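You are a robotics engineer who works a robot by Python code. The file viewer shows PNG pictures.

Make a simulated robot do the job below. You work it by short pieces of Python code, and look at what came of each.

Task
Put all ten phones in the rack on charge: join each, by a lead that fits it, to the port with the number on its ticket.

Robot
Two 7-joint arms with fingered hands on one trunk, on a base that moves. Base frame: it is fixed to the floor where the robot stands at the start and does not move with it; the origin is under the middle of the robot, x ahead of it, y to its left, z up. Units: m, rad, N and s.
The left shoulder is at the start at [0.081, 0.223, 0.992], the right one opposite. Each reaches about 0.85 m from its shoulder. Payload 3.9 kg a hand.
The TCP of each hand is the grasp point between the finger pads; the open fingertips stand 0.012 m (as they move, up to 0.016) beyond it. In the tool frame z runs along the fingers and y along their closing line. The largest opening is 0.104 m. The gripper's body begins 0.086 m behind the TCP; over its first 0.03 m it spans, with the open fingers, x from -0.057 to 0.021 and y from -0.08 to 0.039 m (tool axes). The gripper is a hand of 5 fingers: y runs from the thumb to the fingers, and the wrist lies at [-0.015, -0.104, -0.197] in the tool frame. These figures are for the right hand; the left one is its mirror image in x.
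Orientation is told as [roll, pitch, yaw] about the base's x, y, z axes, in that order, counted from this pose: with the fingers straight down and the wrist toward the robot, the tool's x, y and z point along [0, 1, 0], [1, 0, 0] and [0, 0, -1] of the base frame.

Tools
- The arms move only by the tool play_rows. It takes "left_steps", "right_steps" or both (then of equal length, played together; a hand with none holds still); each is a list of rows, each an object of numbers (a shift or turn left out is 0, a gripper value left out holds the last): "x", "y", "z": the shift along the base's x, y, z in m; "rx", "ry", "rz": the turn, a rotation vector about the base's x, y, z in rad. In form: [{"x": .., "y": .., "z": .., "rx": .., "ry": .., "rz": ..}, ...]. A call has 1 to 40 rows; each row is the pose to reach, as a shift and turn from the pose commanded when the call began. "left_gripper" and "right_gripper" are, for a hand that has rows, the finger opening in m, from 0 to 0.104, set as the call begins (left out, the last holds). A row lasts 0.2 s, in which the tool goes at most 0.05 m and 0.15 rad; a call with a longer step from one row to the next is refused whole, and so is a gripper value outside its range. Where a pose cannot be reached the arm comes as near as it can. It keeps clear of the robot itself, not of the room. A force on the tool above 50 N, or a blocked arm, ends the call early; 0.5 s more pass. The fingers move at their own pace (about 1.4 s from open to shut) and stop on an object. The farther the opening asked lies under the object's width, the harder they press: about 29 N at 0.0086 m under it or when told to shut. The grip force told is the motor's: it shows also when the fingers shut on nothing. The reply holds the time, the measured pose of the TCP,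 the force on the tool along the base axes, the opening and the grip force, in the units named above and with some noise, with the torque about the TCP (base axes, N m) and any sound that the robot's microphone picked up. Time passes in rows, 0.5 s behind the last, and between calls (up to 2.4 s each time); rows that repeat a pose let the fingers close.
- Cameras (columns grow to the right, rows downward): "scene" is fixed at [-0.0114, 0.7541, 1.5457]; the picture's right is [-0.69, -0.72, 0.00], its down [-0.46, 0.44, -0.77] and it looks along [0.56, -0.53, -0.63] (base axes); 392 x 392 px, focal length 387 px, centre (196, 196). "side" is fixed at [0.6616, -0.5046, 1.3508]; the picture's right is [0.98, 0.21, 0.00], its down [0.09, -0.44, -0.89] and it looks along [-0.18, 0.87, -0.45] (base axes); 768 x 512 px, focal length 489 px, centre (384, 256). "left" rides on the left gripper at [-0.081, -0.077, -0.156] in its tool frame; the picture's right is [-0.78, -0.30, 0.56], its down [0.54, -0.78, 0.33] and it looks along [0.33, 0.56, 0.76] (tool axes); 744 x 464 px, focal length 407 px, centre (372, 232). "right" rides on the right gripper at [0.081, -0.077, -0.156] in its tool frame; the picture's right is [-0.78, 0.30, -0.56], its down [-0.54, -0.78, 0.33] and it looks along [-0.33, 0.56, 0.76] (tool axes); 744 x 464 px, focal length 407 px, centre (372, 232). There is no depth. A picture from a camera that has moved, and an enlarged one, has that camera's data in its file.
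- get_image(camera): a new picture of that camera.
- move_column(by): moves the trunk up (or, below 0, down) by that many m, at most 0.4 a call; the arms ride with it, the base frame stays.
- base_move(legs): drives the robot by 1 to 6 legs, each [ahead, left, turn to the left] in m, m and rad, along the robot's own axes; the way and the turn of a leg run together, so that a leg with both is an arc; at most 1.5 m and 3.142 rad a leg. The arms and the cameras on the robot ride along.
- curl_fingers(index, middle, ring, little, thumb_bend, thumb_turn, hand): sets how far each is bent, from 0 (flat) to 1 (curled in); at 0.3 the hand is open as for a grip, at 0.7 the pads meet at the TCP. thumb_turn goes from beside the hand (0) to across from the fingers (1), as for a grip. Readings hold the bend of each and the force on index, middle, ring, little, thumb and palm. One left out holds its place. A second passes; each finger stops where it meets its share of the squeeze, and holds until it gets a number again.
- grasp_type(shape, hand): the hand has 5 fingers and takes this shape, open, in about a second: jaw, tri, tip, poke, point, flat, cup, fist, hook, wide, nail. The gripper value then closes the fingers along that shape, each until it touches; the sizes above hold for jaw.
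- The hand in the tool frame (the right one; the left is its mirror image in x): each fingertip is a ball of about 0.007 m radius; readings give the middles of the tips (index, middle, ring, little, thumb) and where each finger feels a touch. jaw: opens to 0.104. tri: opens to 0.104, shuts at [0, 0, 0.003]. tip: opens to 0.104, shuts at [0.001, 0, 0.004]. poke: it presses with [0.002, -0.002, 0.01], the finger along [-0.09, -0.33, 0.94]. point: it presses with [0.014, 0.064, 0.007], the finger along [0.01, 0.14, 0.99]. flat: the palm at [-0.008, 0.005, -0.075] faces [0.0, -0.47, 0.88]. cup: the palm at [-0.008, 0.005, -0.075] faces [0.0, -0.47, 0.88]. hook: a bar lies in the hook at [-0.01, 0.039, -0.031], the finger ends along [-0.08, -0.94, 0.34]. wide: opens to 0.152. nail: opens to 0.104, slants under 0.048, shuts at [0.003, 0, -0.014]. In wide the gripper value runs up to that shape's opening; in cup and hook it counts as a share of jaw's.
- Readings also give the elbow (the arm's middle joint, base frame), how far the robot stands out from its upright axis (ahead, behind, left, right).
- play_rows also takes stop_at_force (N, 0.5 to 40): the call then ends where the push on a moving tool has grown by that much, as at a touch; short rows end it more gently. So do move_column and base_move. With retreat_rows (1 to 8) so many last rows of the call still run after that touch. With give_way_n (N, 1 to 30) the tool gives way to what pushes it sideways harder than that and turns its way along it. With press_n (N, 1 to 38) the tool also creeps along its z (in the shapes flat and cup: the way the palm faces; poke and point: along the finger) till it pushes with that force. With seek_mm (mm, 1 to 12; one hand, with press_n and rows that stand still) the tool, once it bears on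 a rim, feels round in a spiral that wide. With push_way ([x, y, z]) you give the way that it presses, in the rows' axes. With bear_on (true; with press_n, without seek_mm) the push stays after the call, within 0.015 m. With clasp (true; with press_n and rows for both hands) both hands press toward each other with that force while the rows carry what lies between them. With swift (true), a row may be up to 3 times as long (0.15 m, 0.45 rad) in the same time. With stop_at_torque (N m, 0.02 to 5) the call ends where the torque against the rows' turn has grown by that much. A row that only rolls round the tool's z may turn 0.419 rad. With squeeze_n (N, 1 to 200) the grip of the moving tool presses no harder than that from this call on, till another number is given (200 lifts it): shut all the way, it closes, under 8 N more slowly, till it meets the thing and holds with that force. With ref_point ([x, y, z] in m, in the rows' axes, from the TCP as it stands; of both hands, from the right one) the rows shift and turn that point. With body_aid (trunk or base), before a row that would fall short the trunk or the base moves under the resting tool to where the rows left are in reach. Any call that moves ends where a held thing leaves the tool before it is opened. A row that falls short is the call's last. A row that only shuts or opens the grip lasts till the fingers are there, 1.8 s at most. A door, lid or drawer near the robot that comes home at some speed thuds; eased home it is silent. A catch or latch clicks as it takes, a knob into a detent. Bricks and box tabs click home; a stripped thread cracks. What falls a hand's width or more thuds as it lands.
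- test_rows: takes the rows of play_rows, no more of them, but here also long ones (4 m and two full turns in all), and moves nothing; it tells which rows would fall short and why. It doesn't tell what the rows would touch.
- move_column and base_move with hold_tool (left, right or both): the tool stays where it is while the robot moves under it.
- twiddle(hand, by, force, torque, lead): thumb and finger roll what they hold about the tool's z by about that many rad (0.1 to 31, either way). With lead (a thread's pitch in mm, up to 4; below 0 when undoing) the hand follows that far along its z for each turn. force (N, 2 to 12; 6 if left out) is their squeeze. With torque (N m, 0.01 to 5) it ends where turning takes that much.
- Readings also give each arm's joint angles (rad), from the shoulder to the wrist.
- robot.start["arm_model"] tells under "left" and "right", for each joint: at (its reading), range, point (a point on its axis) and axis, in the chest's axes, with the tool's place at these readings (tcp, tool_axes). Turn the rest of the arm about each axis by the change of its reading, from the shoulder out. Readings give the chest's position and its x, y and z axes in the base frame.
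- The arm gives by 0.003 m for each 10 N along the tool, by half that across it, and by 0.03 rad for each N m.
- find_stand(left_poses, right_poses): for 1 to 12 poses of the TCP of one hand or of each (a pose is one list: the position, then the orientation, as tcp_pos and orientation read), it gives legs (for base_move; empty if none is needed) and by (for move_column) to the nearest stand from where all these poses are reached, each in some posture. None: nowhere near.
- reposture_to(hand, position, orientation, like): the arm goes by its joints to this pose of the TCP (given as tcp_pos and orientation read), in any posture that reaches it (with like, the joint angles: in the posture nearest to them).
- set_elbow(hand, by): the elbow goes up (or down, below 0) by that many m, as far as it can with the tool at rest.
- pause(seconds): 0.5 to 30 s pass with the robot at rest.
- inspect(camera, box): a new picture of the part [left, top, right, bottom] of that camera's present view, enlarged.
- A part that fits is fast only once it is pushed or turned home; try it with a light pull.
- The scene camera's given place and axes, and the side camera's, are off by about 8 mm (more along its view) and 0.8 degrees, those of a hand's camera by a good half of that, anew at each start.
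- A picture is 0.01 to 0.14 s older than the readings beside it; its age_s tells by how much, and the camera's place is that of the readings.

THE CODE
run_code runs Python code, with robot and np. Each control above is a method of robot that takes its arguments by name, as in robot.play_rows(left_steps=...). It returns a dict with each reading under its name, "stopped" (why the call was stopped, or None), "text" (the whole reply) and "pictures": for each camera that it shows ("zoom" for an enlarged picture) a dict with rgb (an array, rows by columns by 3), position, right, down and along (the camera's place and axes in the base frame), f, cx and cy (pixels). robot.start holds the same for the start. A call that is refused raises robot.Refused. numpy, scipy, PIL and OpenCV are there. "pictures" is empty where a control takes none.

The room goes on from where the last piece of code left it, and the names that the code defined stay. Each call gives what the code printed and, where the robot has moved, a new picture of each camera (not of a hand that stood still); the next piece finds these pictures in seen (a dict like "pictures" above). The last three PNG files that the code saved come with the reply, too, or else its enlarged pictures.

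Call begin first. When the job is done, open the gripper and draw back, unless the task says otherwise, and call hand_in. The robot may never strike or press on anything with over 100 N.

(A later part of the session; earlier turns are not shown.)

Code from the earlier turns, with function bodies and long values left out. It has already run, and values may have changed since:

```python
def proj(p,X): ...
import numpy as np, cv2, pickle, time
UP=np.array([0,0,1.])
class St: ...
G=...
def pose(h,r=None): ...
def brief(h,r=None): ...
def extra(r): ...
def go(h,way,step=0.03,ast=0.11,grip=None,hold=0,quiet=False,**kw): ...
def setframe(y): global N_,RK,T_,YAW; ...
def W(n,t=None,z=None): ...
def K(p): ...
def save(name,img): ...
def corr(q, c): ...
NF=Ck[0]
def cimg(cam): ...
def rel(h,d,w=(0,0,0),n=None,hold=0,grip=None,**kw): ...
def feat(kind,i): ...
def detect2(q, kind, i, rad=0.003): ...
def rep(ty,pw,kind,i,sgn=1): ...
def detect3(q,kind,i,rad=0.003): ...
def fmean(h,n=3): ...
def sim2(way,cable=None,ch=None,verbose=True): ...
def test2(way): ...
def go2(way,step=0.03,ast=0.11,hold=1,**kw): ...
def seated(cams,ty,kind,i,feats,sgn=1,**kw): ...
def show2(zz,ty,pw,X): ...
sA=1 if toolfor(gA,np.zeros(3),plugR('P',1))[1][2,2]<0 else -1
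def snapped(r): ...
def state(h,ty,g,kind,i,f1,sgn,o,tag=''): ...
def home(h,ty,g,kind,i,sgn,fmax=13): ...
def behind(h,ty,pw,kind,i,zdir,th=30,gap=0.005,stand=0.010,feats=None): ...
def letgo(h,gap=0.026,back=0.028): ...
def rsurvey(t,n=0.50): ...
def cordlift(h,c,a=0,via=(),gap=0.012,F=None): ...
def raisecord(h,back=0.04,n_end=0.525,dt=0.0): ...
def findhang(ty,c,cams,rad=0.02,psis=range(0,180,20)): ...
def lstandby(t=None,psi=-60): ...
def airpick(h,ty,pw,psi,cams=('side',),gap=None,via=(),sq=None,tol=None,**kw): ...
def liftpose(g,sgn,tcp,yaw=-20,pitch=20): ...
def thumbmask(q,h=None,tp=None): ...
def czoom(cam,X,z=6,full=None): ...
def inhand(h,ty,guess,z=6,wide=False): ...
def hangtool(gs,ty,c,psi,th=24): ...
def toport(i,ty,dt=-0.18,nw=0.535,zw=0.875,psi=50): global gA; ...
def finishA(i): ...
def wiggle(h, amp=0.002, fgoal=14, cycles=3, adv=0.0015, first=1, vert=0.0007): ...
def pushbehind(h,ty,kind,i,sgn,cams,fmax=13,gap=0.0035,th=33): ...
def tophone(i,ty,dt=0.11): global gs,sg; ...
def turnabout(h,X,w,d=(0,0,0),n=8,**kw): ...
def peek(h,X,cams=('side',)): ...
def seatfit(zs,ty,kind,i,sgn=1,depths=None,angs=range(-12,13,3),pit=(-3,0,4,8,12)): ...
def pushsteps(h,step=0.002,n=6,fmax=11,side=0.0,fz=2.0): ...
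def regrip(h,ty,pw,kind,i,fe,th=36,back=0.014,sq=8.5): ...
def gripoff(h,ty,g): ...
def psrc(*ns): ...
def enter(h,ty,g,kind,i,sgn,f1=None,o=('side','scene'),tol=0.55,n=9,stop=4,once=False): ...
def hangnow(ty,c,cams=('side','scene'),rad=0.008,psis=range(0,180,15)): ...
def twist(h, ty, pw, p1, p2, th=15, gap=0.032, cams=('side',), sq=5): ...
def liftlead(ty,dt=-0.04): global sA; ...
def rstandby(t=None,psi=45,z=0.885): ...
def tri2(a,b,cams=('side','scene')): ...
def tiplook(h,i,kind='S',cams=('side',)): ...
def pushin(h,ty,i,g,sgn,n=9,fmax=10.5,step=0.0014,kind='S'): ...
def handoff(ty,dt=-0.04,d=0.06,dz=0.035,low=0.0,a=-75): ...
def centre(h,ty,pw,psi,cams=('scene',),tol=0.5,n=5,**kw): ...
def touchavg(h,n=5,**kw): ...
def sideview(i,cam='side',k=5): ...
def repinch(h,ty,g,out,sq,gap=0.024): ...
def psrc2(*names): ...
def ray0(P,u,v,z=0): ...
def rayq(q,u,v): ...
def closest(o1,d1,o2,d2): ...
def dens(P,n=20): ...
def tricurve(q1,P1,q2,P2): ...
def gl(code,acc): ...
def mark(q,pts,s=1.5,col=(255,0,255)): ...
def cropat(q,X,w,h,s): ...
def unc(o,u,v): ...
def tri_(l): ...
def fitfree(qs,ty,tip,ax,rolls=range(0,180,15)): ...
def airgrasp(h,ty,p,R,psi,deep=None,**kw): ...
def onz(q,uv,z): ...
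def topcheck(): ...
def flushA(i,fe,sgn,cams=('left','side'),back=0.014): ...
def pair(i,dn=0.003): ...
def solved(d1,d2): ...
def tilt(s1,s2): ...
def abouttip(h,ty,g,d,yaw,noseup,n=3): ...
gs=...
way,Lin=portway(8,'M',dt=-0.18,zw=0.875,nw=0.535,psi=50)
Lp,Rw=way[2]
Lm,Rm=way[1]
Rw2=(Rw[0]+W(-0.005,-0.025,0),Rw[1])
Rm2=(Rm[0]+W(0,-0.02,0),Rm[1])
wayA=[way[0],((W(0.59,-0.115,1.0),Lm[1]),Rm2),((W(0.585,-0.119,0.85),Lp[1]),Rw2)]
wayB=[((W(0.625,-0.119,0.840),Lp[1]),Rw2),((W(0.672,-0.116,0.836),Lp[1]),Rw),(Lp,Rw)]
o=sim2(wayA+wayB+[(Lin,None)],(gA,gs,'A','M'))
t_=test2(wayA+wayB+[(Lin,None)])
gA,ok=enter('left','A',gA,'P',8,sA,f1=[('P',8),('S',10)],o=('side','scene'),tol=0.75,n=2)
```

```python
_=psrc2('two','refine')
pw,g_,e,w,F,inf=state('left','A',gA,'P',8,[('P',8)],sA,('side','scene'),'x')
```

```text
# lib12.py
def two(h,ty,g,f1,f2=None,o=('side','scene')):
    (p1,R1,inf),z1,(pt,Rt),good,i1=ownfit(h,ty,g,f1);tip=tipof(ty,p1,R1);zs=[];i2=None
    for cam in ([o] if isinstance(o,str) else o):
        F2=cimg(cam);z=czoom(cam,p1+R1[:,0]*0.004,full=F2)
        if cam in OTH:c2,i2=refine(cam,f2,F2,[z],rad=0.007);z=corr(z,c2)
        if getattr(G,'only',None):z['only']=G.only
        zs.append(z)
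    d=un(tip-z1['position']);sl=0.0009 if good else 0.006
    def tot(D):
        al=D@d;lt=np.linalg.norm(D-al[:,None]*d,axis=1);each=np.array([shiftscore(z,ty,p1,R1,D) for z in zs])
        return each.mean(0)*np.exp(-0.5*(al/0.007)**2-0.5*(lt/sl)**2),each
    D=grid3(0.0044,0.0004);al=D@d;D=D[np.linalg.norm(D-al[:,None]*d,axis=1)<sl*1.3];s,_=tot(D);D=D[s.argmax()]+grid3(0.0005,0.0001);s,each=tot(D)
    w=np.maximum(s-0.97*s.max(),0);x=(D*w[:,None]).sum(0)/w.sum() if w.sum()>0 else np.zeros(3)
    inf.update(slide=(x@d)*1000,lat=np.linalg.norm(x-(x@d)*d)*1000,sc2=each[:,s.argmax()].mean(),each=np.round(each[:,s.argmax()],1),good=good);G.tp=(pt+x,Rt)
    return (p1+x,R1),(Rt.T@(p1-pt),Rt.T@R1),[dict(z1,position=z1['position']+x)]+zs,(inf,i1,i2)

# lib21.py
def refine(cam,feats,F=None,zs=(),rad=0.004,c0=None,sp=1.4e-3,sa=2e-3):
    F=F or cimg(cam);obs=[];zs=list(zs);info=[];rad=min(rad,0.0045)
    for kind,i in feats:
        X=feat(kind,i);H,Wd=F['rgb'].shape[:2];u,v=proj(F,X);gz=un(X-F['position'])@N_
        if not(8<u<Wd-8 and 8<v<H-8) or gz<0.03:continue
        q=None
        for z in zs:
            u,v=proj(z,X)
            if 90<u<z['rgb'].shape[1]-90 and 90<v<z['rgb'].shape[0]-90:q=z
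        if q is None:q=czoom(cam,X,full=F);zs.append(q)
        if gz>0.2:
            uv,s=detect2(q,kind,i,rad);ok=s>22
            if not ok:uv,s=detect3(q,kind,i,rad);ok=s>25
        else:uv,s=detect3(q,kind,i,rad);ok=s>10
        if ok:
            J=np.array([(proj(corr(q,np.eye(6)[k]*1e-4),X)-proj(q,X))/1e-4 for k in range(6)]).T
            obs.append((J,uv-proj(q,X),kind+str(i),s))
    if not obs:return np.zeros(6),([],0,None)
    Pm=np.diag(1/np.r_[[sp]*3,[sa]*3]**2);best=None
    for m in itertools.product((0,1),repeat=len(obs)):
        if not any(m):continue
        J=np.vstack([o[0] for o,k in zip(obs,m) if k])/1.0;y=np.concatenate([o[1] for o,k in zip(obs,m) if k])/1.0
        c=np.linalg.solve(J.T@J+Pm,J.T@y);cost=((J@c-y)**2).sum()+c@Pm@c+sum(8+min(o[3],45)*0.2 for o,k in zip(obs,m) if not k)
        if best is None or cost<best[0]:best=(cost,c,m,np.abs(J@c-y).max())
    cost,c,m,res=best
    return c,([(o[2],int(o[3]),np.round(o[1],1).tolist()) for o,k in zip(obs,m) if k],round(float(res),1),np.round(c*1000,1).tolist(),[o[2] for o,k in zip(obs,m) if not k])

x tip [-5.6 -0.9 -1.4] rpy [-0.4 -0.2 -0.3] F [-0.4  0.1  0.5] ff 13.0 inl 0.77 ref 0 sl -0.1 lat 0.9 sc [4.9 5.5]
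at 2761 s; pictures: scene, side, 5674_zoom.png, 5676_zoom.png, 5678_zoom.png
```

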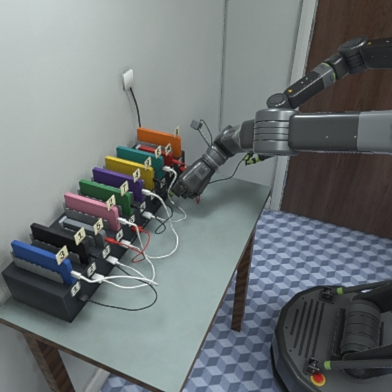

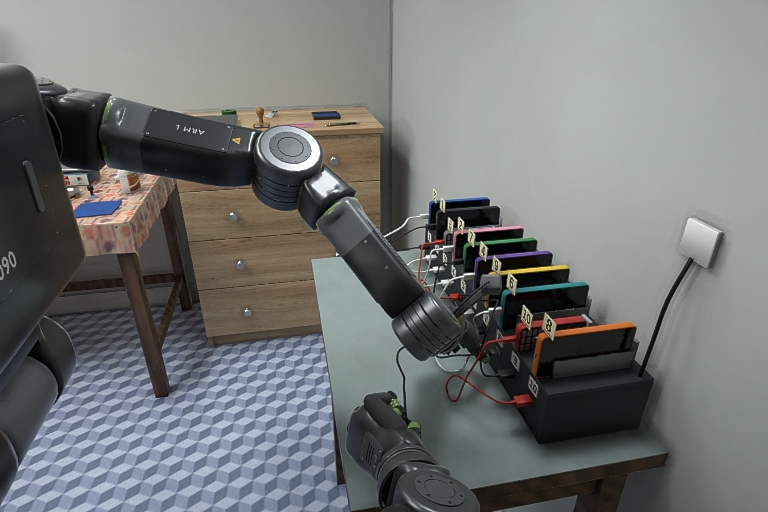

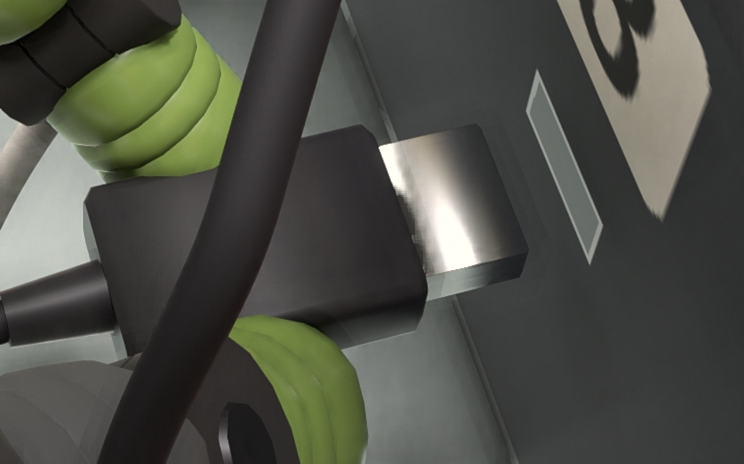

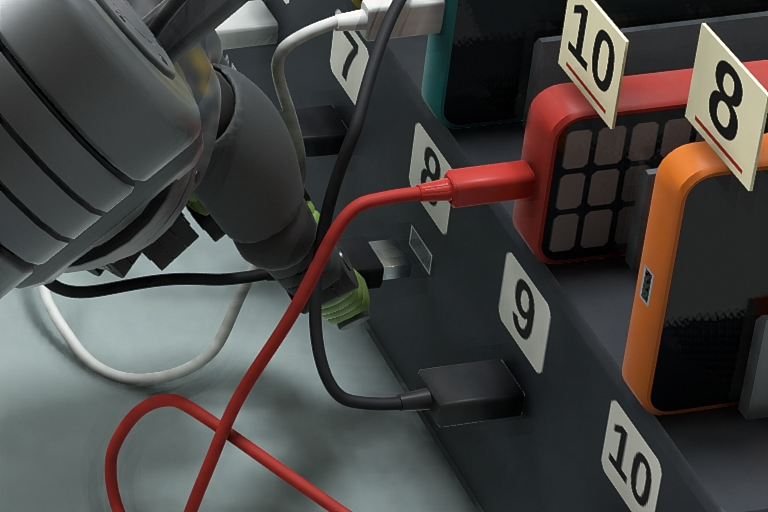

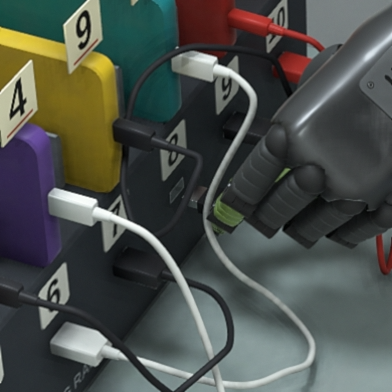

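```python
gA,ok=enter('left','A',gA,'P',8,sA,f1=[('P',8)],o=('side','scene'),tol=0.7,n=8);print(ok,G.ent)
```

```text
0 [-31.1   0.6   3.1] tip [-5.6 -0.9 -1.4] rpy [-0.5 -0.2 -0.4] F [0.  0.2 0.4] ff 12.9 inl 0.75 ref 0 sl -0.2 lat 1.0 sc [5.  5.5]
1 [-28.7   0.6   5. ] tip [-3.  -0.   0.7] rpy [ 0.  -0.  -0.3] F [-0.5 -0.1  0.2] ff 13.0 inl 0.82 ref 0 sl 0.0 lat 1.0 sc [5.7 5.6]
2 [-28.5   1.6   0.7] tip [-2.7  1.2 -2. ] rpy [ 0.1 -0.  -0.4] F [-0.1 -0.2 -0. ] ff 12.9 inl 0.82 ref 0 sl -0.5 lat 1.7 sc [5.2 5.4]
3 [-27.8   1.2   5. ] tip [-2.2  0.4  1.3] rpy [-0.6 -0.1 -0.3] F [-0.2 -0.2 -0.1] ff 12.9 inl 0.83 ref 0 sl 0.9 lat 1.1 sc [5.7 5.6]
4 [-30.   -1.2   3.9] tip [-3.8 -0.9  0.1] rpy [-0.2 -0.1 -0.4] F [-0.2 -0.  -0. ] ff 12.9 inl 0.84 ref 0 sl 0.1 lat 1.3 sc [5.8 5.5]
5 [-27.6  -0.4   4.2] tip [-2.4  0.1  0.1] rpy [ 0.1 -0.1 -0.4] F [-0.2 -0.1  0.2] ff 12.9 inl 0.85 ref 0 sl -0.2 lat 0.9 sc [5.6 5.6]
6 [-21.9   0.1   4.8] tip [2.2 0.2 0.1] rpy [ 1.3  0.4 -2.2] F [-3.5  0.1  0.6] ff 13.3 inl 0.90 ref 0 sl 0.4 lat 0.8 sc [5.3 4.1]
True (array([2.1523, 0.1652, 0.0607]), array([ 1.27  ,  0.3557, -2.1923]), array([-3.5452,  0.1071,  0.65  ]))
at 2777 s; pictures: scene, left, side, a.png
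```

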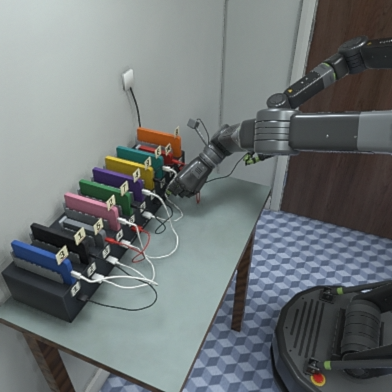

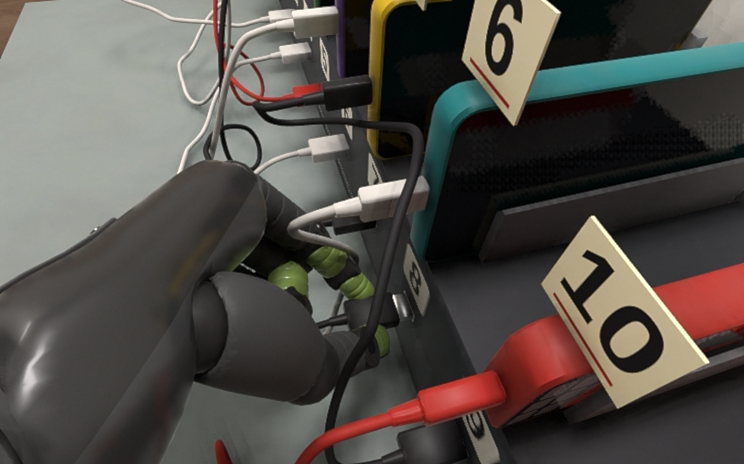

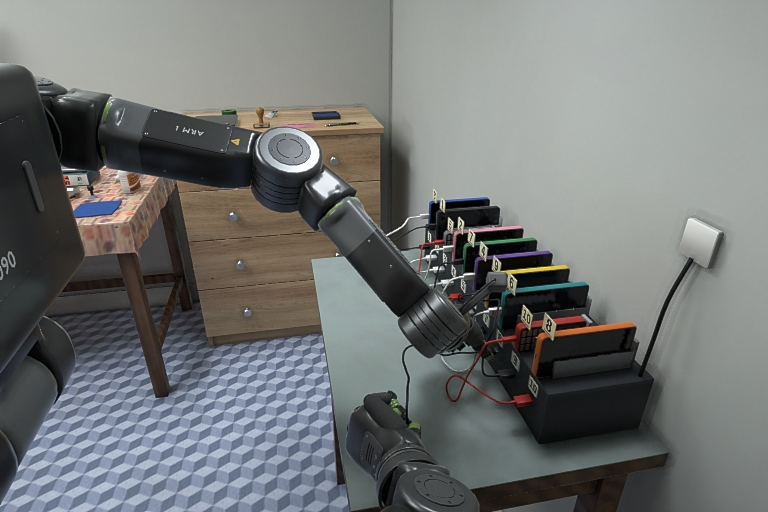

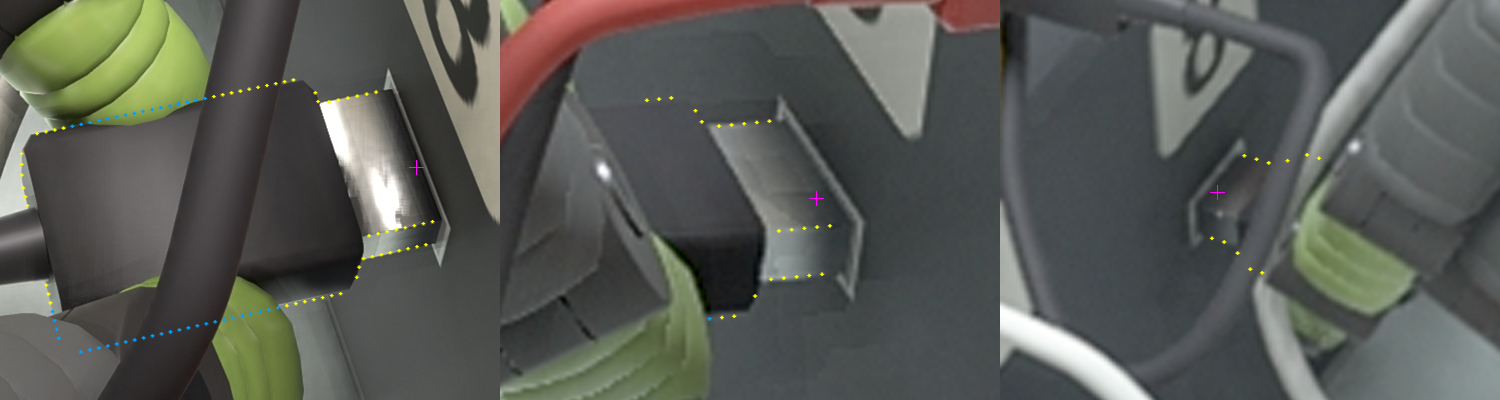

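```python
G.used|={('P',8)}
ok=home('left','A',gA,'P',8,sA,fmax=12);print(ok)
if ok:
    for k in range(3):
        r=rel('left',N_*0.002,n=3,hold=2);F=K(np.array(r['left_mean force']));print(np.round(F,1),r['left_finger forces'][::4])
        if F[0]<-9:break
    letgo('left',back=0.014);pw=seated(['left','side'],'A','P',8,[('S',10)],sgn=sA,depths=np.arange(0.005,0.0096,0.0008),angs=(-4,0,4),pit=(-4,0,4))
```

```text
! ["stopped in row 18 (left hand): the force on the tool changed by as much as was asked; the commanded pose now lies on the row's line, as far along as the tool got"]
left p=[0.7009 0.1871 0.8345] o=[-0.659 -0.01   1.991] F=[-6.3, -0.9, 0.2] gap=0.0082 grip=12.1 ff=[13.9, 0.0, 0.1, 0.0, 12.9, 0.0] q=[1.332, -0.016, -2.087, 0.827, -2.299, 1.381, -0.12] stop=stopped in row 18 (left hand): the force on the tool changed by as much as was asked; the commanded pose now lies on the row's line, as far along as the tool got [[0.0006, 0.0138, 0.0045], [0.0042, -0.0114, 0.0028]]
False
at 2781 s; pictures: scene, left, side
```

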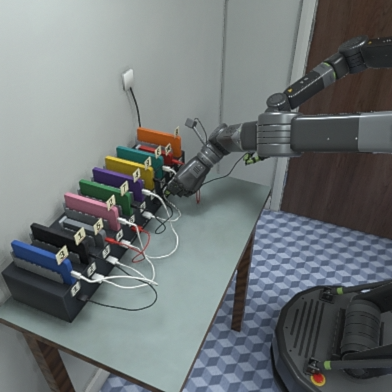

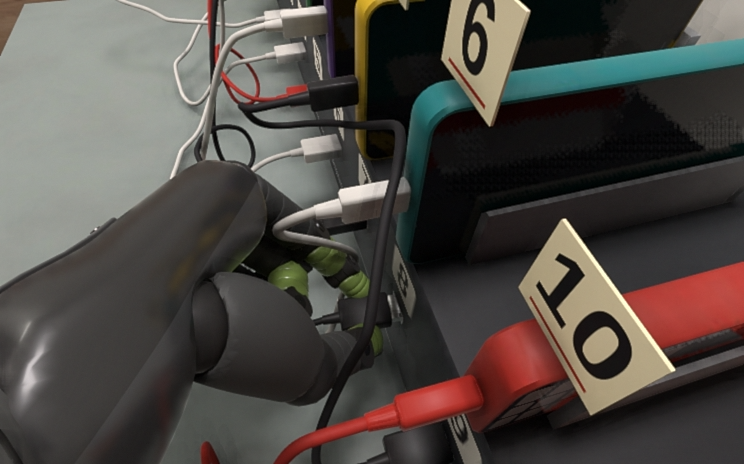

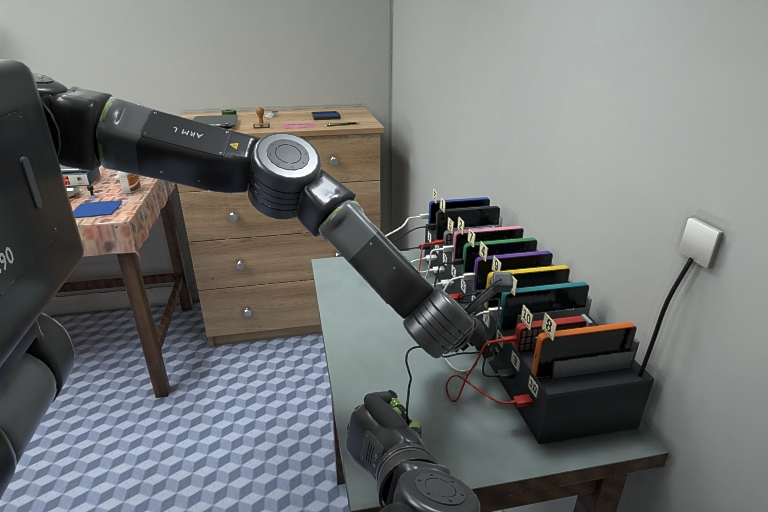

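```python
g_,zq,pw,inf=inhand('left','A',gA);print(gripoff('left','A',g_),rep('A',pw,'P',8,sA),inf['inl'])
pw,g_,e,w,F,inf=state('left','A',g_,'P',8,[('P',8)],sA,('side','scene'),'x');show2(G.last[2],'A',pw,feat('P',8))
```

```text
pinch 10.6 mm behind the front, plug 1.1 mm outward, theta 34, yaw -7 tip n,t,z [3.9 0.  0.3]  roll,pitchdown,yaw [ 3.  -3.2 -5.6] 0.6506024096385542
x tip [ 5.4  1.1 -0.7] rpy [ 3.2 -3.2 -5.3] F [-6.7  1.5  0.5] ff 13.9 inl 0.69 ref 0 sl 1.4 lat 1.3 sc [5.2 5.2]
at 2782 s; pictures: scene, side, a.png
```

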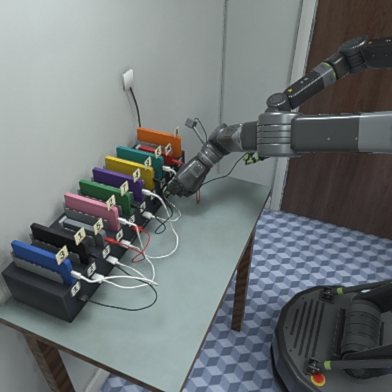

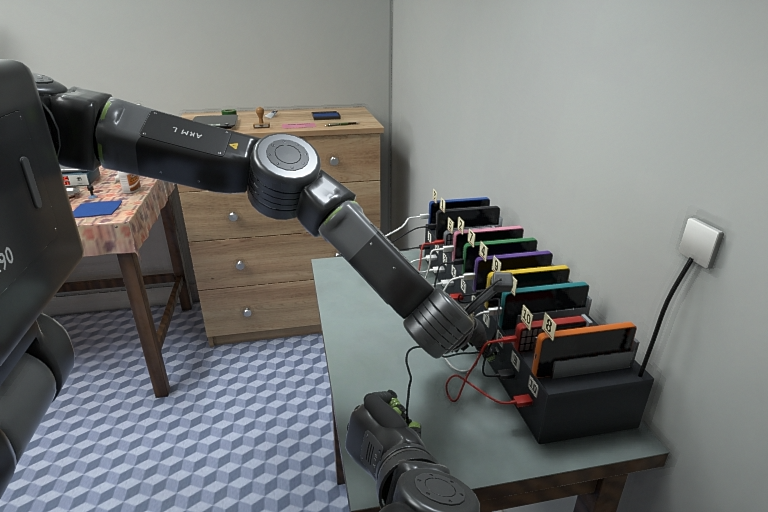

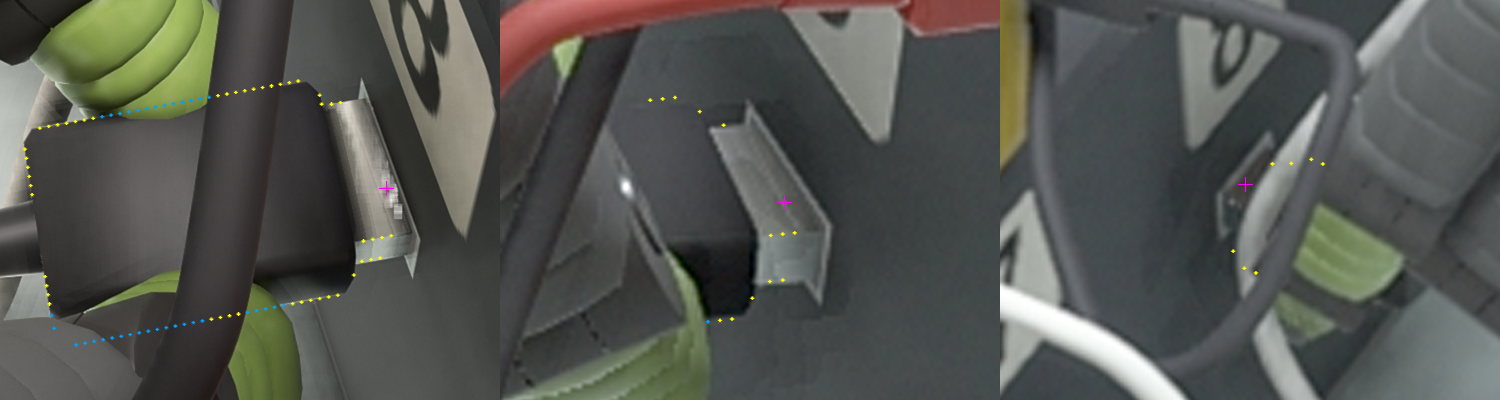

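```python
gA=g_
r=rel('left',W(0,-0.0018,0.0008),n=3,hold=1);print(np.round(fmean('left'),1),extra(r));ok=snapped(r)
if not ok:
    r=rel('left',W(0.007,-0.0004,0),n=11,hold=1,stop_at_force=9);ok=snapped(r);print(brief('left'),r['left_fingertips'][::4])
g_,zq,pw,inf=inhand('left','A',gA);print(ok,gripoff('left','A',g_),rep('A',pw,'P',8,sA),inf['inl'])
pw,g_,e,w,F,inf=state('left','A',g_,'P',8,[('P',8)],sA,('side',),'x');show2(G.last[2],'A',pw,feat('P',8))
```

```text
[-6.1  2.4 -0. ] []
left p=[0.7051 0.1865 0.8353] o=[-0.655 -0.011  1.995] F=[-11.9, -2.1, 0.7] gap=0.0089 grip=12.4 ff=[14.6, 0.0, 0.1, 0.0, 11.7, 0.0] q=[1.269, -0.021, -1.946, 0.763, -2.419, 1.407, -0.194] stop=None [[-0.0004, 0.0153, 0.0059], [0.0047, -0.0099, 0.0013]]
False pinch 7.6 mm behind the front, plug 2.2 mm outward, theta 36, yaw -4 tip n,t,z [ 4.6  2.  -1.4]  roll,pitchdown,yaw [ 4.6 -1.2 -2.4] 0.9253731343283582
x tip [ 6.3  2.  -1.4] rpy [ 4.7 -0.9 -2.3] F [-12.4   3.6   0.4] ff 14.7 inl 0.90 ref 0 sl 0.2 lat 1.7 sc [5.]
at 2788 s; pictures: scene, left, side, a.png
```

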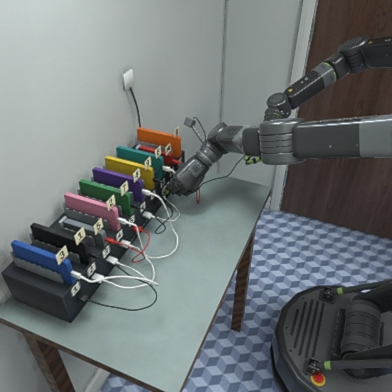

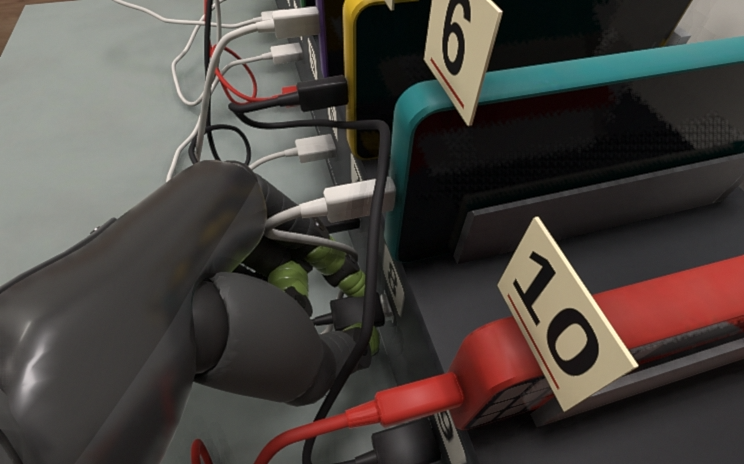

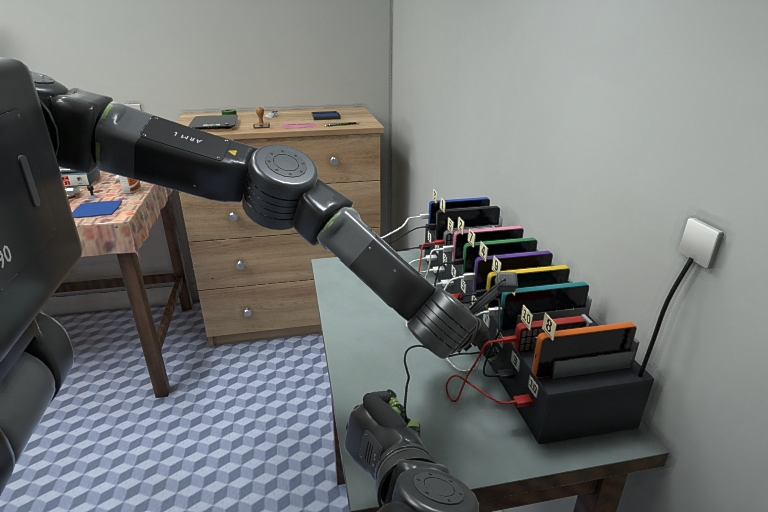

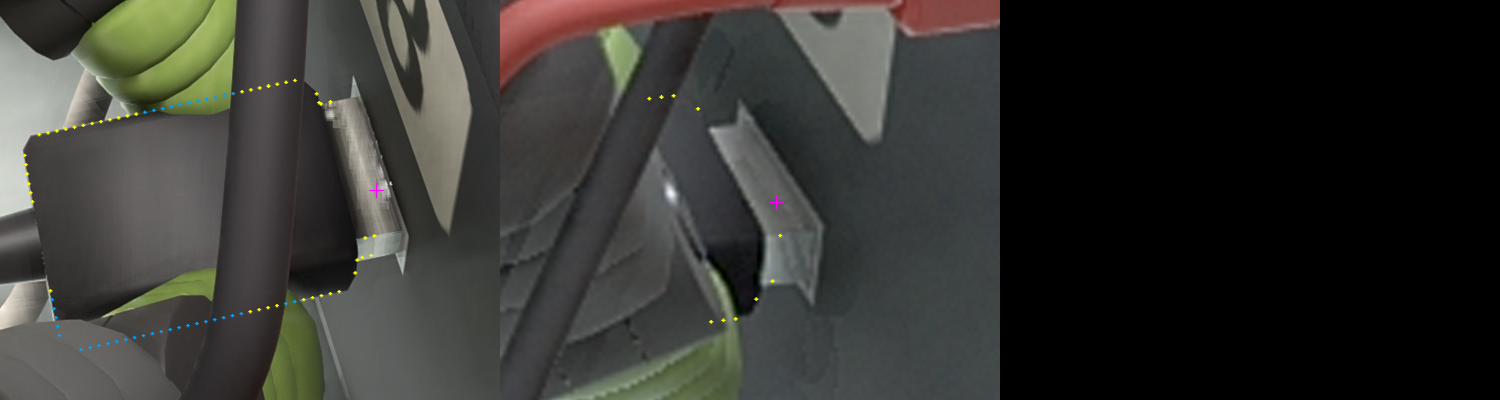

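```python
letgo('left',back=0.034)
fe=[('P',8),('S',10)]
pw=seated(['left','side'],'A','P',8,[('S',10)],sgn=sA,depths=np.arange(0.004,0.0095,0.0008),angs=range(-9,10,3),pit=(-4,0,4))
_=psrc2('behind','cpose');print(brief('right'))
```

```text
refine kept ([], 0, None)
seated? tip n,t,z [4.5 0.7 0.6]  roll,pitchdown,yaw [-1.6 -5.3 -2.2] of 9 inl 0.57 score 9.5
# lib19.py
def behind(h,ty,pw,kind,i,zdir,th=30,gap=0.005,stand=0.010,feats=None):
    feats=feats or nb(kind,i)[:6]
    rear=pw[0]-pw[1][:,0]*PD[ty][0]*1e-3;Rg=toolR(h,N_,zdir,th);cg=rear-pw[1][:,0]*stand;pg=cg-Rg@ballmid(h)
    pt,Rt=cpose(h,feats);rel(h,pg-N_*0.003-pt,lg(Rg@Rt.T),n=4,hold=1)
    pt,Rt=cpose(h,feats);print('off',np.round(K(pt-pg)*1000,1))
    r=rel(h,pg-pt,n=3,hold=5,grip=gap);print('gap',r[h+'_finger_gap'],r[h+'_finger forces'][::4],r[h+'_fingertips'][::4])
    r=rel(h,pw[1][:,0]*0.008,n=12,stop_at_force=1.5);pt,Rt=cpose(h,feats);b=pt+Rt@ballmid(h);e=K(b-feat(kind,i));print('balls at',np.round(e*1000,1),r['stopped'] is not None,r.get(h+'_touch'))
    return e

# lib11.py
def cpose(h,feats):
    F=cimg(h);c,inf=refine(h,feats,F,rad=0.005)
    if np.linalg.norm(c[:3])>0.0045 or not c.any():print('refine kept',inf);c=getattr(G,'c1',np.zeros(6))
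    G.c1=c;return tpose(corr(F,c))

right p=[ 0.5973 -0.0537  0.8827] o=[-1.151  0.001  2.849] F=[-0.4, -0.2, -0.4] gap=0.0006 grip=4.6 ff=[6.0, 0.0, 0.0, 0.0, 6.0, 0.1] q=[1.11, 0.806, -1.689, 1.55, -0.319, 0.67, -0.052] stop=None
at 2794 s; pictures: scene, left, side, a.png
```

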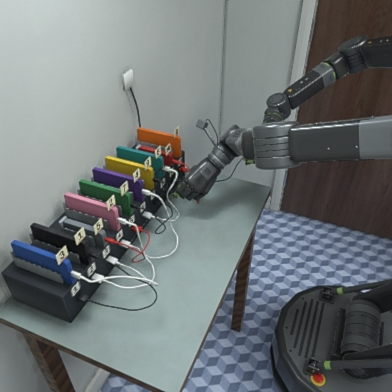

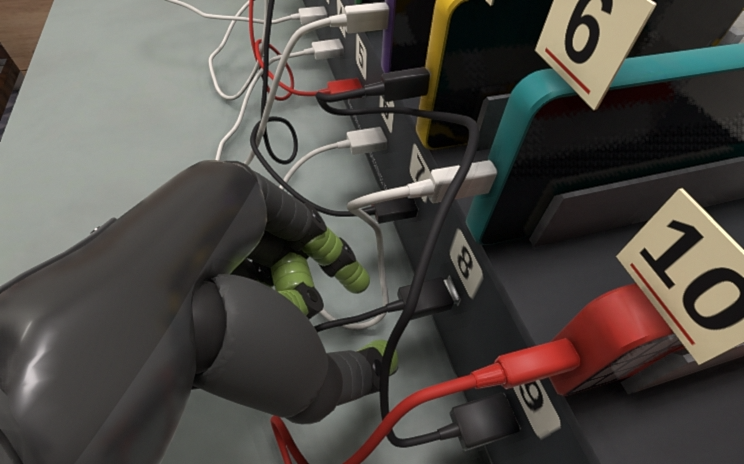

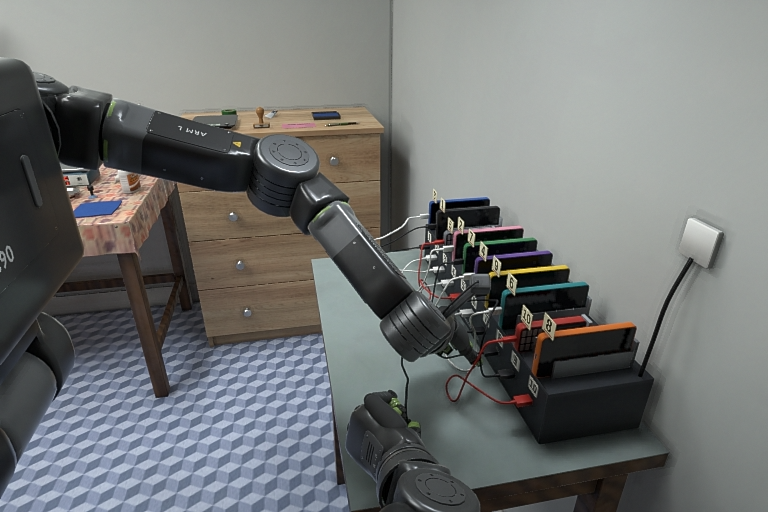

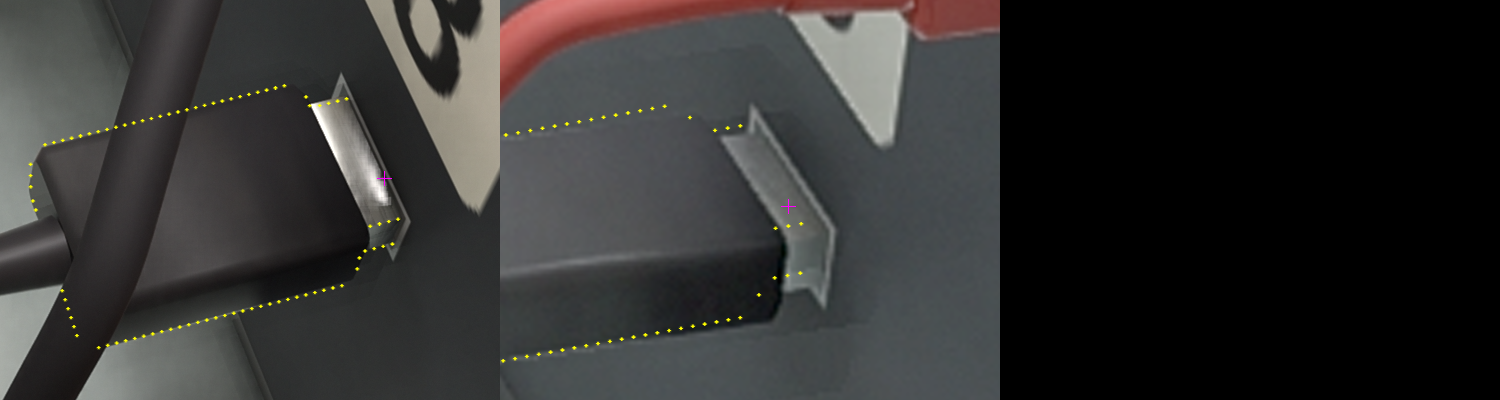

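```python
X=feat('P',8);Fq=cimg('left');q=czoom('left',X-N_*0.012,z=6,full=Fq)
im,o_=cropat(q,X,200,240,3);uv=(proj(q,X)-o_[:2])*o_[2];im=im.copy();cv2.drawMarker(im,(int(uv[0]),int(uv[1])),(255,0,255),cv2.MARKER_CROSS,20,1);save('a.png',im);print(uv,o_)
print(detect3(q,'P',8,0.0045),detect2(q,'P',8,0.0045),proj(q,X))
```

```text
[301.4734 360.6669] (406, 82, 3)
(array([484.4377, 198.8206]), np.float32(20.158537)) (array([488.9306, 189.6203]), np.float32(13.454731)) [506.4911 202.2223]
at 2794 s; pictures: a.png
```

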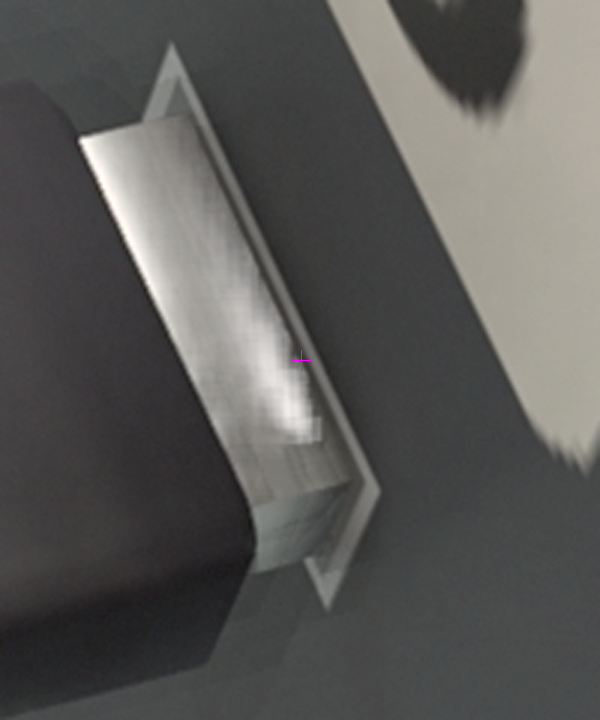

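```python
obs=np.array(unc(o_,(171+328)/2,(42+610)/2))
J=np.array([(proj(corr(q,np.eye(6)[k]*1e-4),X)-proj(q,X))/1e-4 for k in range(6)]).T
c1=np.linalg.solve(J.T@J+np.diag(1/np.r_[[1.4e-3]*3,[2e-3]*3]**2),J.T@(obs-proj(q,X)));print(np.round(c1*1000,2));G.c1=c1
pw=seated(['left','side'],'A','P',8,[('S',10)],sgn=sA,depths=np.arange(0.005,0.0075,0.0005),angs=range(-6,7,3),pit=(-3,0,3))
im0=cv2.imread('/workdir/runs/start0/a.png')
e=behind('left','A',pw,'P',8,-UP,th=33,gap=0.0035,feats=[('S',10)]);print(e)
```

```text
[ 1.25  0.83 -0.38 -0.37  0.55 -0.01]
refine kept ([], 0, None)
seated? tip n,t,z [ 5.5  0.1 -0.2]  roll,pitchdown,yaw [-1.2  1.   1.3] of 9 inl 0.88 score 8.9
refine kept ([], 0, None)
refine kept ([], 0, None)
off [-1.5  1.2 -0.2]
gap 0.0042 [0.1, 0.1] [[-0.0007, 0.0089, 0.0037], [0.0005, -0.011, 0.0031]]
  ! ["stopped in row 9 (left hand): the force on the tool changed by as much as was asked; the commanded pose now lies on the row's line, as far along as the tool got"]
refine kept ([], 0, None)
balls at [-33.6  -2.   -0.6] True [[-0.0046, 0.0066, 0.0073], None, None, None, [-0.0044, -0.006, 0.0058]]
[-0.0336 -0.002  -0.0006]
at 2800 s; pictures: scene, left, side, a.png
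```

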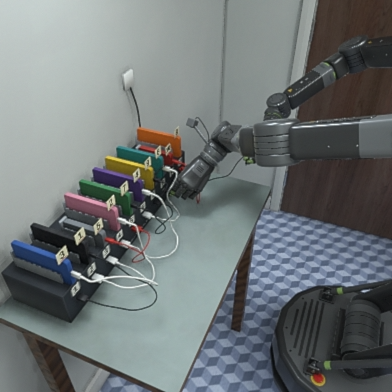

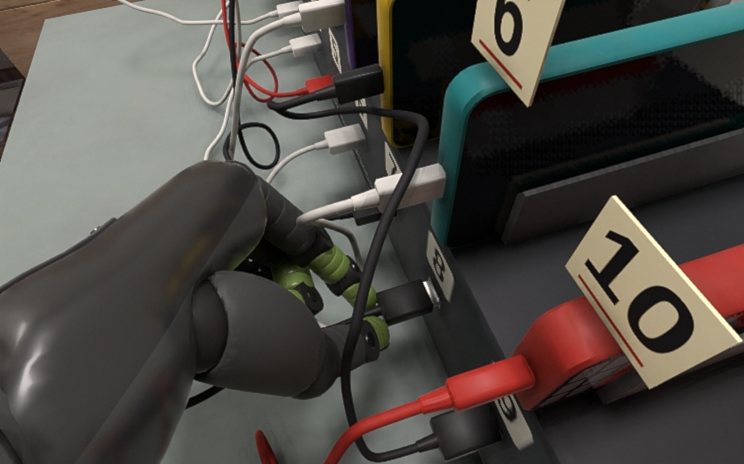

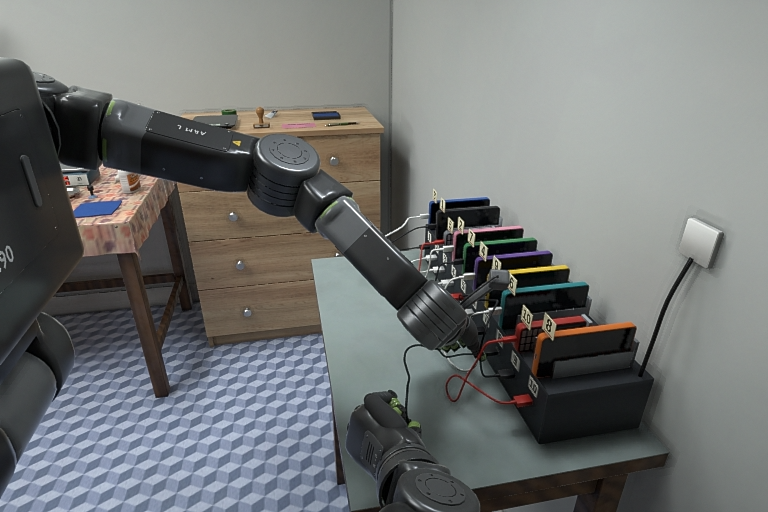

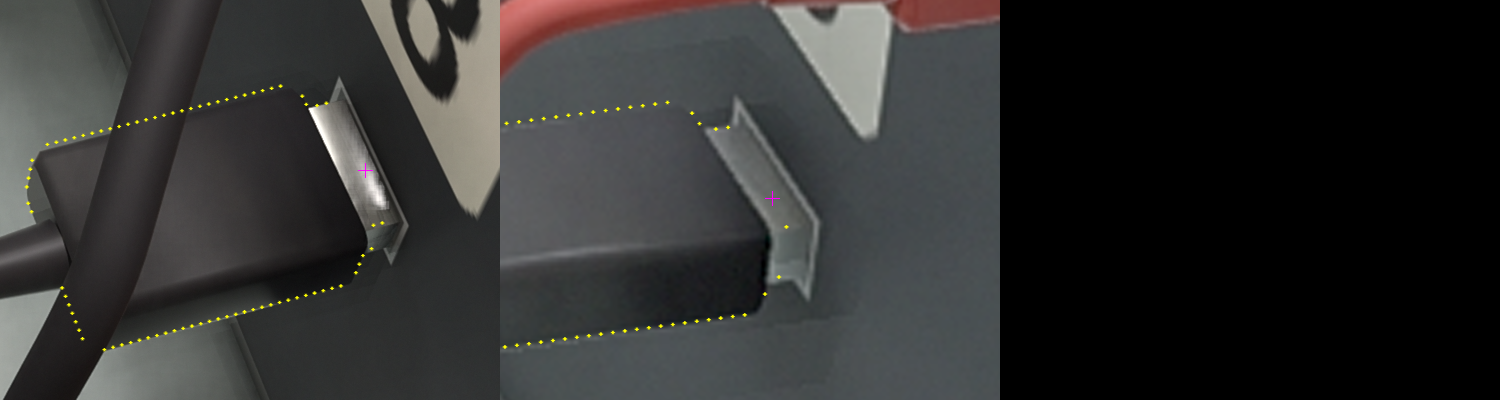

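```python
h='left';rel(h,W(0.0004,0.0012,0.0004),n=3,hold=1);ok=False
for k in range(5):
    r=rel(h,N_*0.003,n=5,hold=2);F=K(np.array(r.get(h+'_mean force',r[h+'_contact_force'])));print('   push',np.round(F,1),r[h+'_finger forces'][::4],r[h+'_fingertips'][::4])
    if snapped(r):ok=True;break
    if F[0]<-13 or r['stopped']:break
print(ok);pw=seated(['left','side'],'A','P',8,[('S',10)],sgn=sA,depths=np.arange(0.005,0.0096,0.0007),angs=range(-6,7,3),pit=(-3,0,3))
```

```text
push [-7.3  1.3  0.1] [12.0, 7.1] [[-0.0021, 0.0068, 0.0039], [0.0001, -0.0076, 0.0021]]
   push [-9.2  1.4  0.2] [9.4, 1.9] [[-0.0014, 0.0072, 0.0043], [0.001, -0.0086, 0.0023]]
  ! ['heard: snap']
   push [-10.8   1.7  -0.2] [10.3, 1.7] [[-0.0014, 0.0072, 0.0043], [0.0007, -0.0088, 0.0016]]
True
refine kept ([], 0, None)
seated? tip n,t,z [ 9.7 -0.5 -0.4]  roll,pitchdown,yaw [-8.1  1.2 -1.9] of 9 inl 0.87 score 13.4
at 2807 s; pictures: scene, left, side, a.png
```

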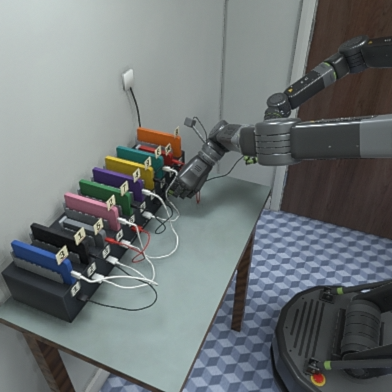

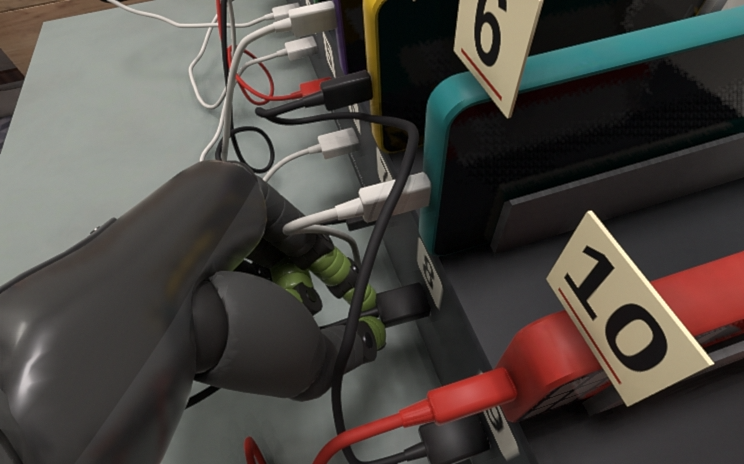

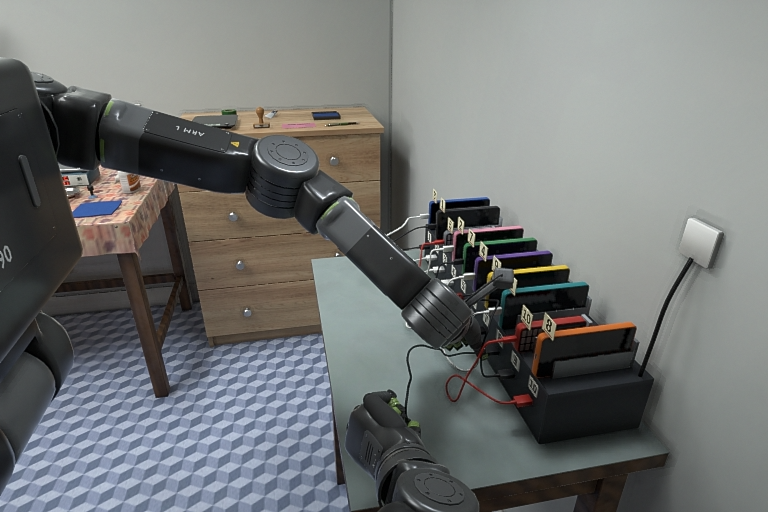

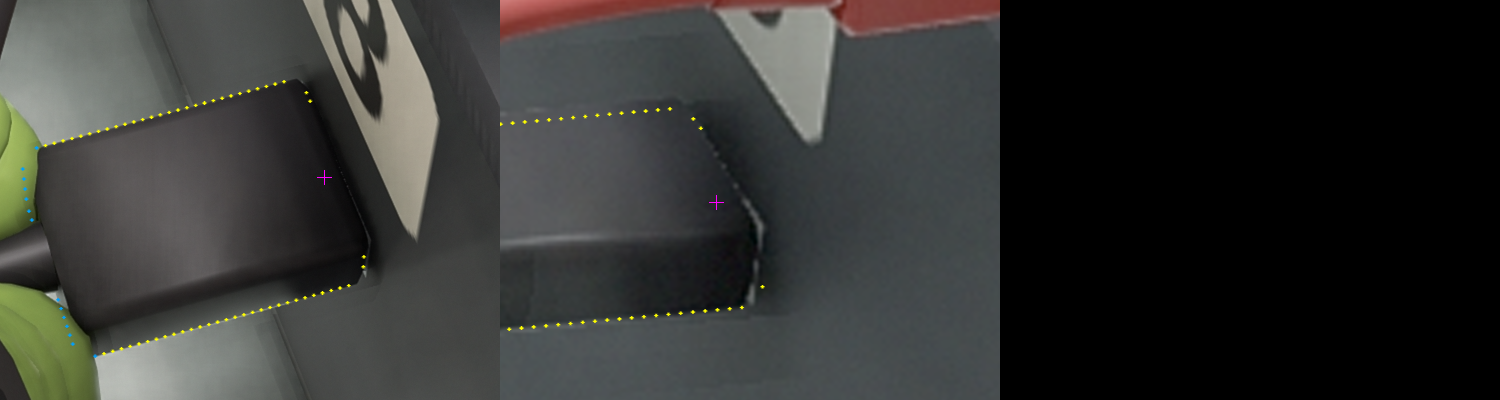

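```python
rel('left',W(-0.008,0,0),n=4,hold=1);rel('left',[0,0,0],n=1,hold=4,grip=0.016)
pl_,Rl_=pose('left')
r=go('left',[(W(0.672,-0.112,0.842),Rl_),(W(0.625,-0.119,0.85),Rl_),(W(0.59,-0.112,0.875),Rl_)],step=0.008,hold=1,stop_at_force=3);print(brief('left'))
G.clip=NF;pw=seated(['side'],'A','P',8,[('S',10)],sgn=sA,depths=np.arange(0.007,0.0096,0.0007),angs=range(-6,7,3),pit=(-3,0,3));G.clip=None
```

```text
left p=[0.5859 0.1293 0.8773] o=[-0.57  -0.002  1.969] F=[0.6, -0.3, 0.0] gap=0.0161 grip=0.0 ff=[0.0, 0.1, 0.1, 0.0, 0.1, 0.0] q=[1.4, 0.23, -1.955, 1.567, -2.332, 1.777, 0.096] stop=None
seated? tip n,t,z [ 8.9  0.2 -0.3]  roll,pitchdown,yaw [-1.8  1.7  1.5] of 9 inl 0.96 score 11.1
at 2816 s; pictures: scene, left, side, a.png
```

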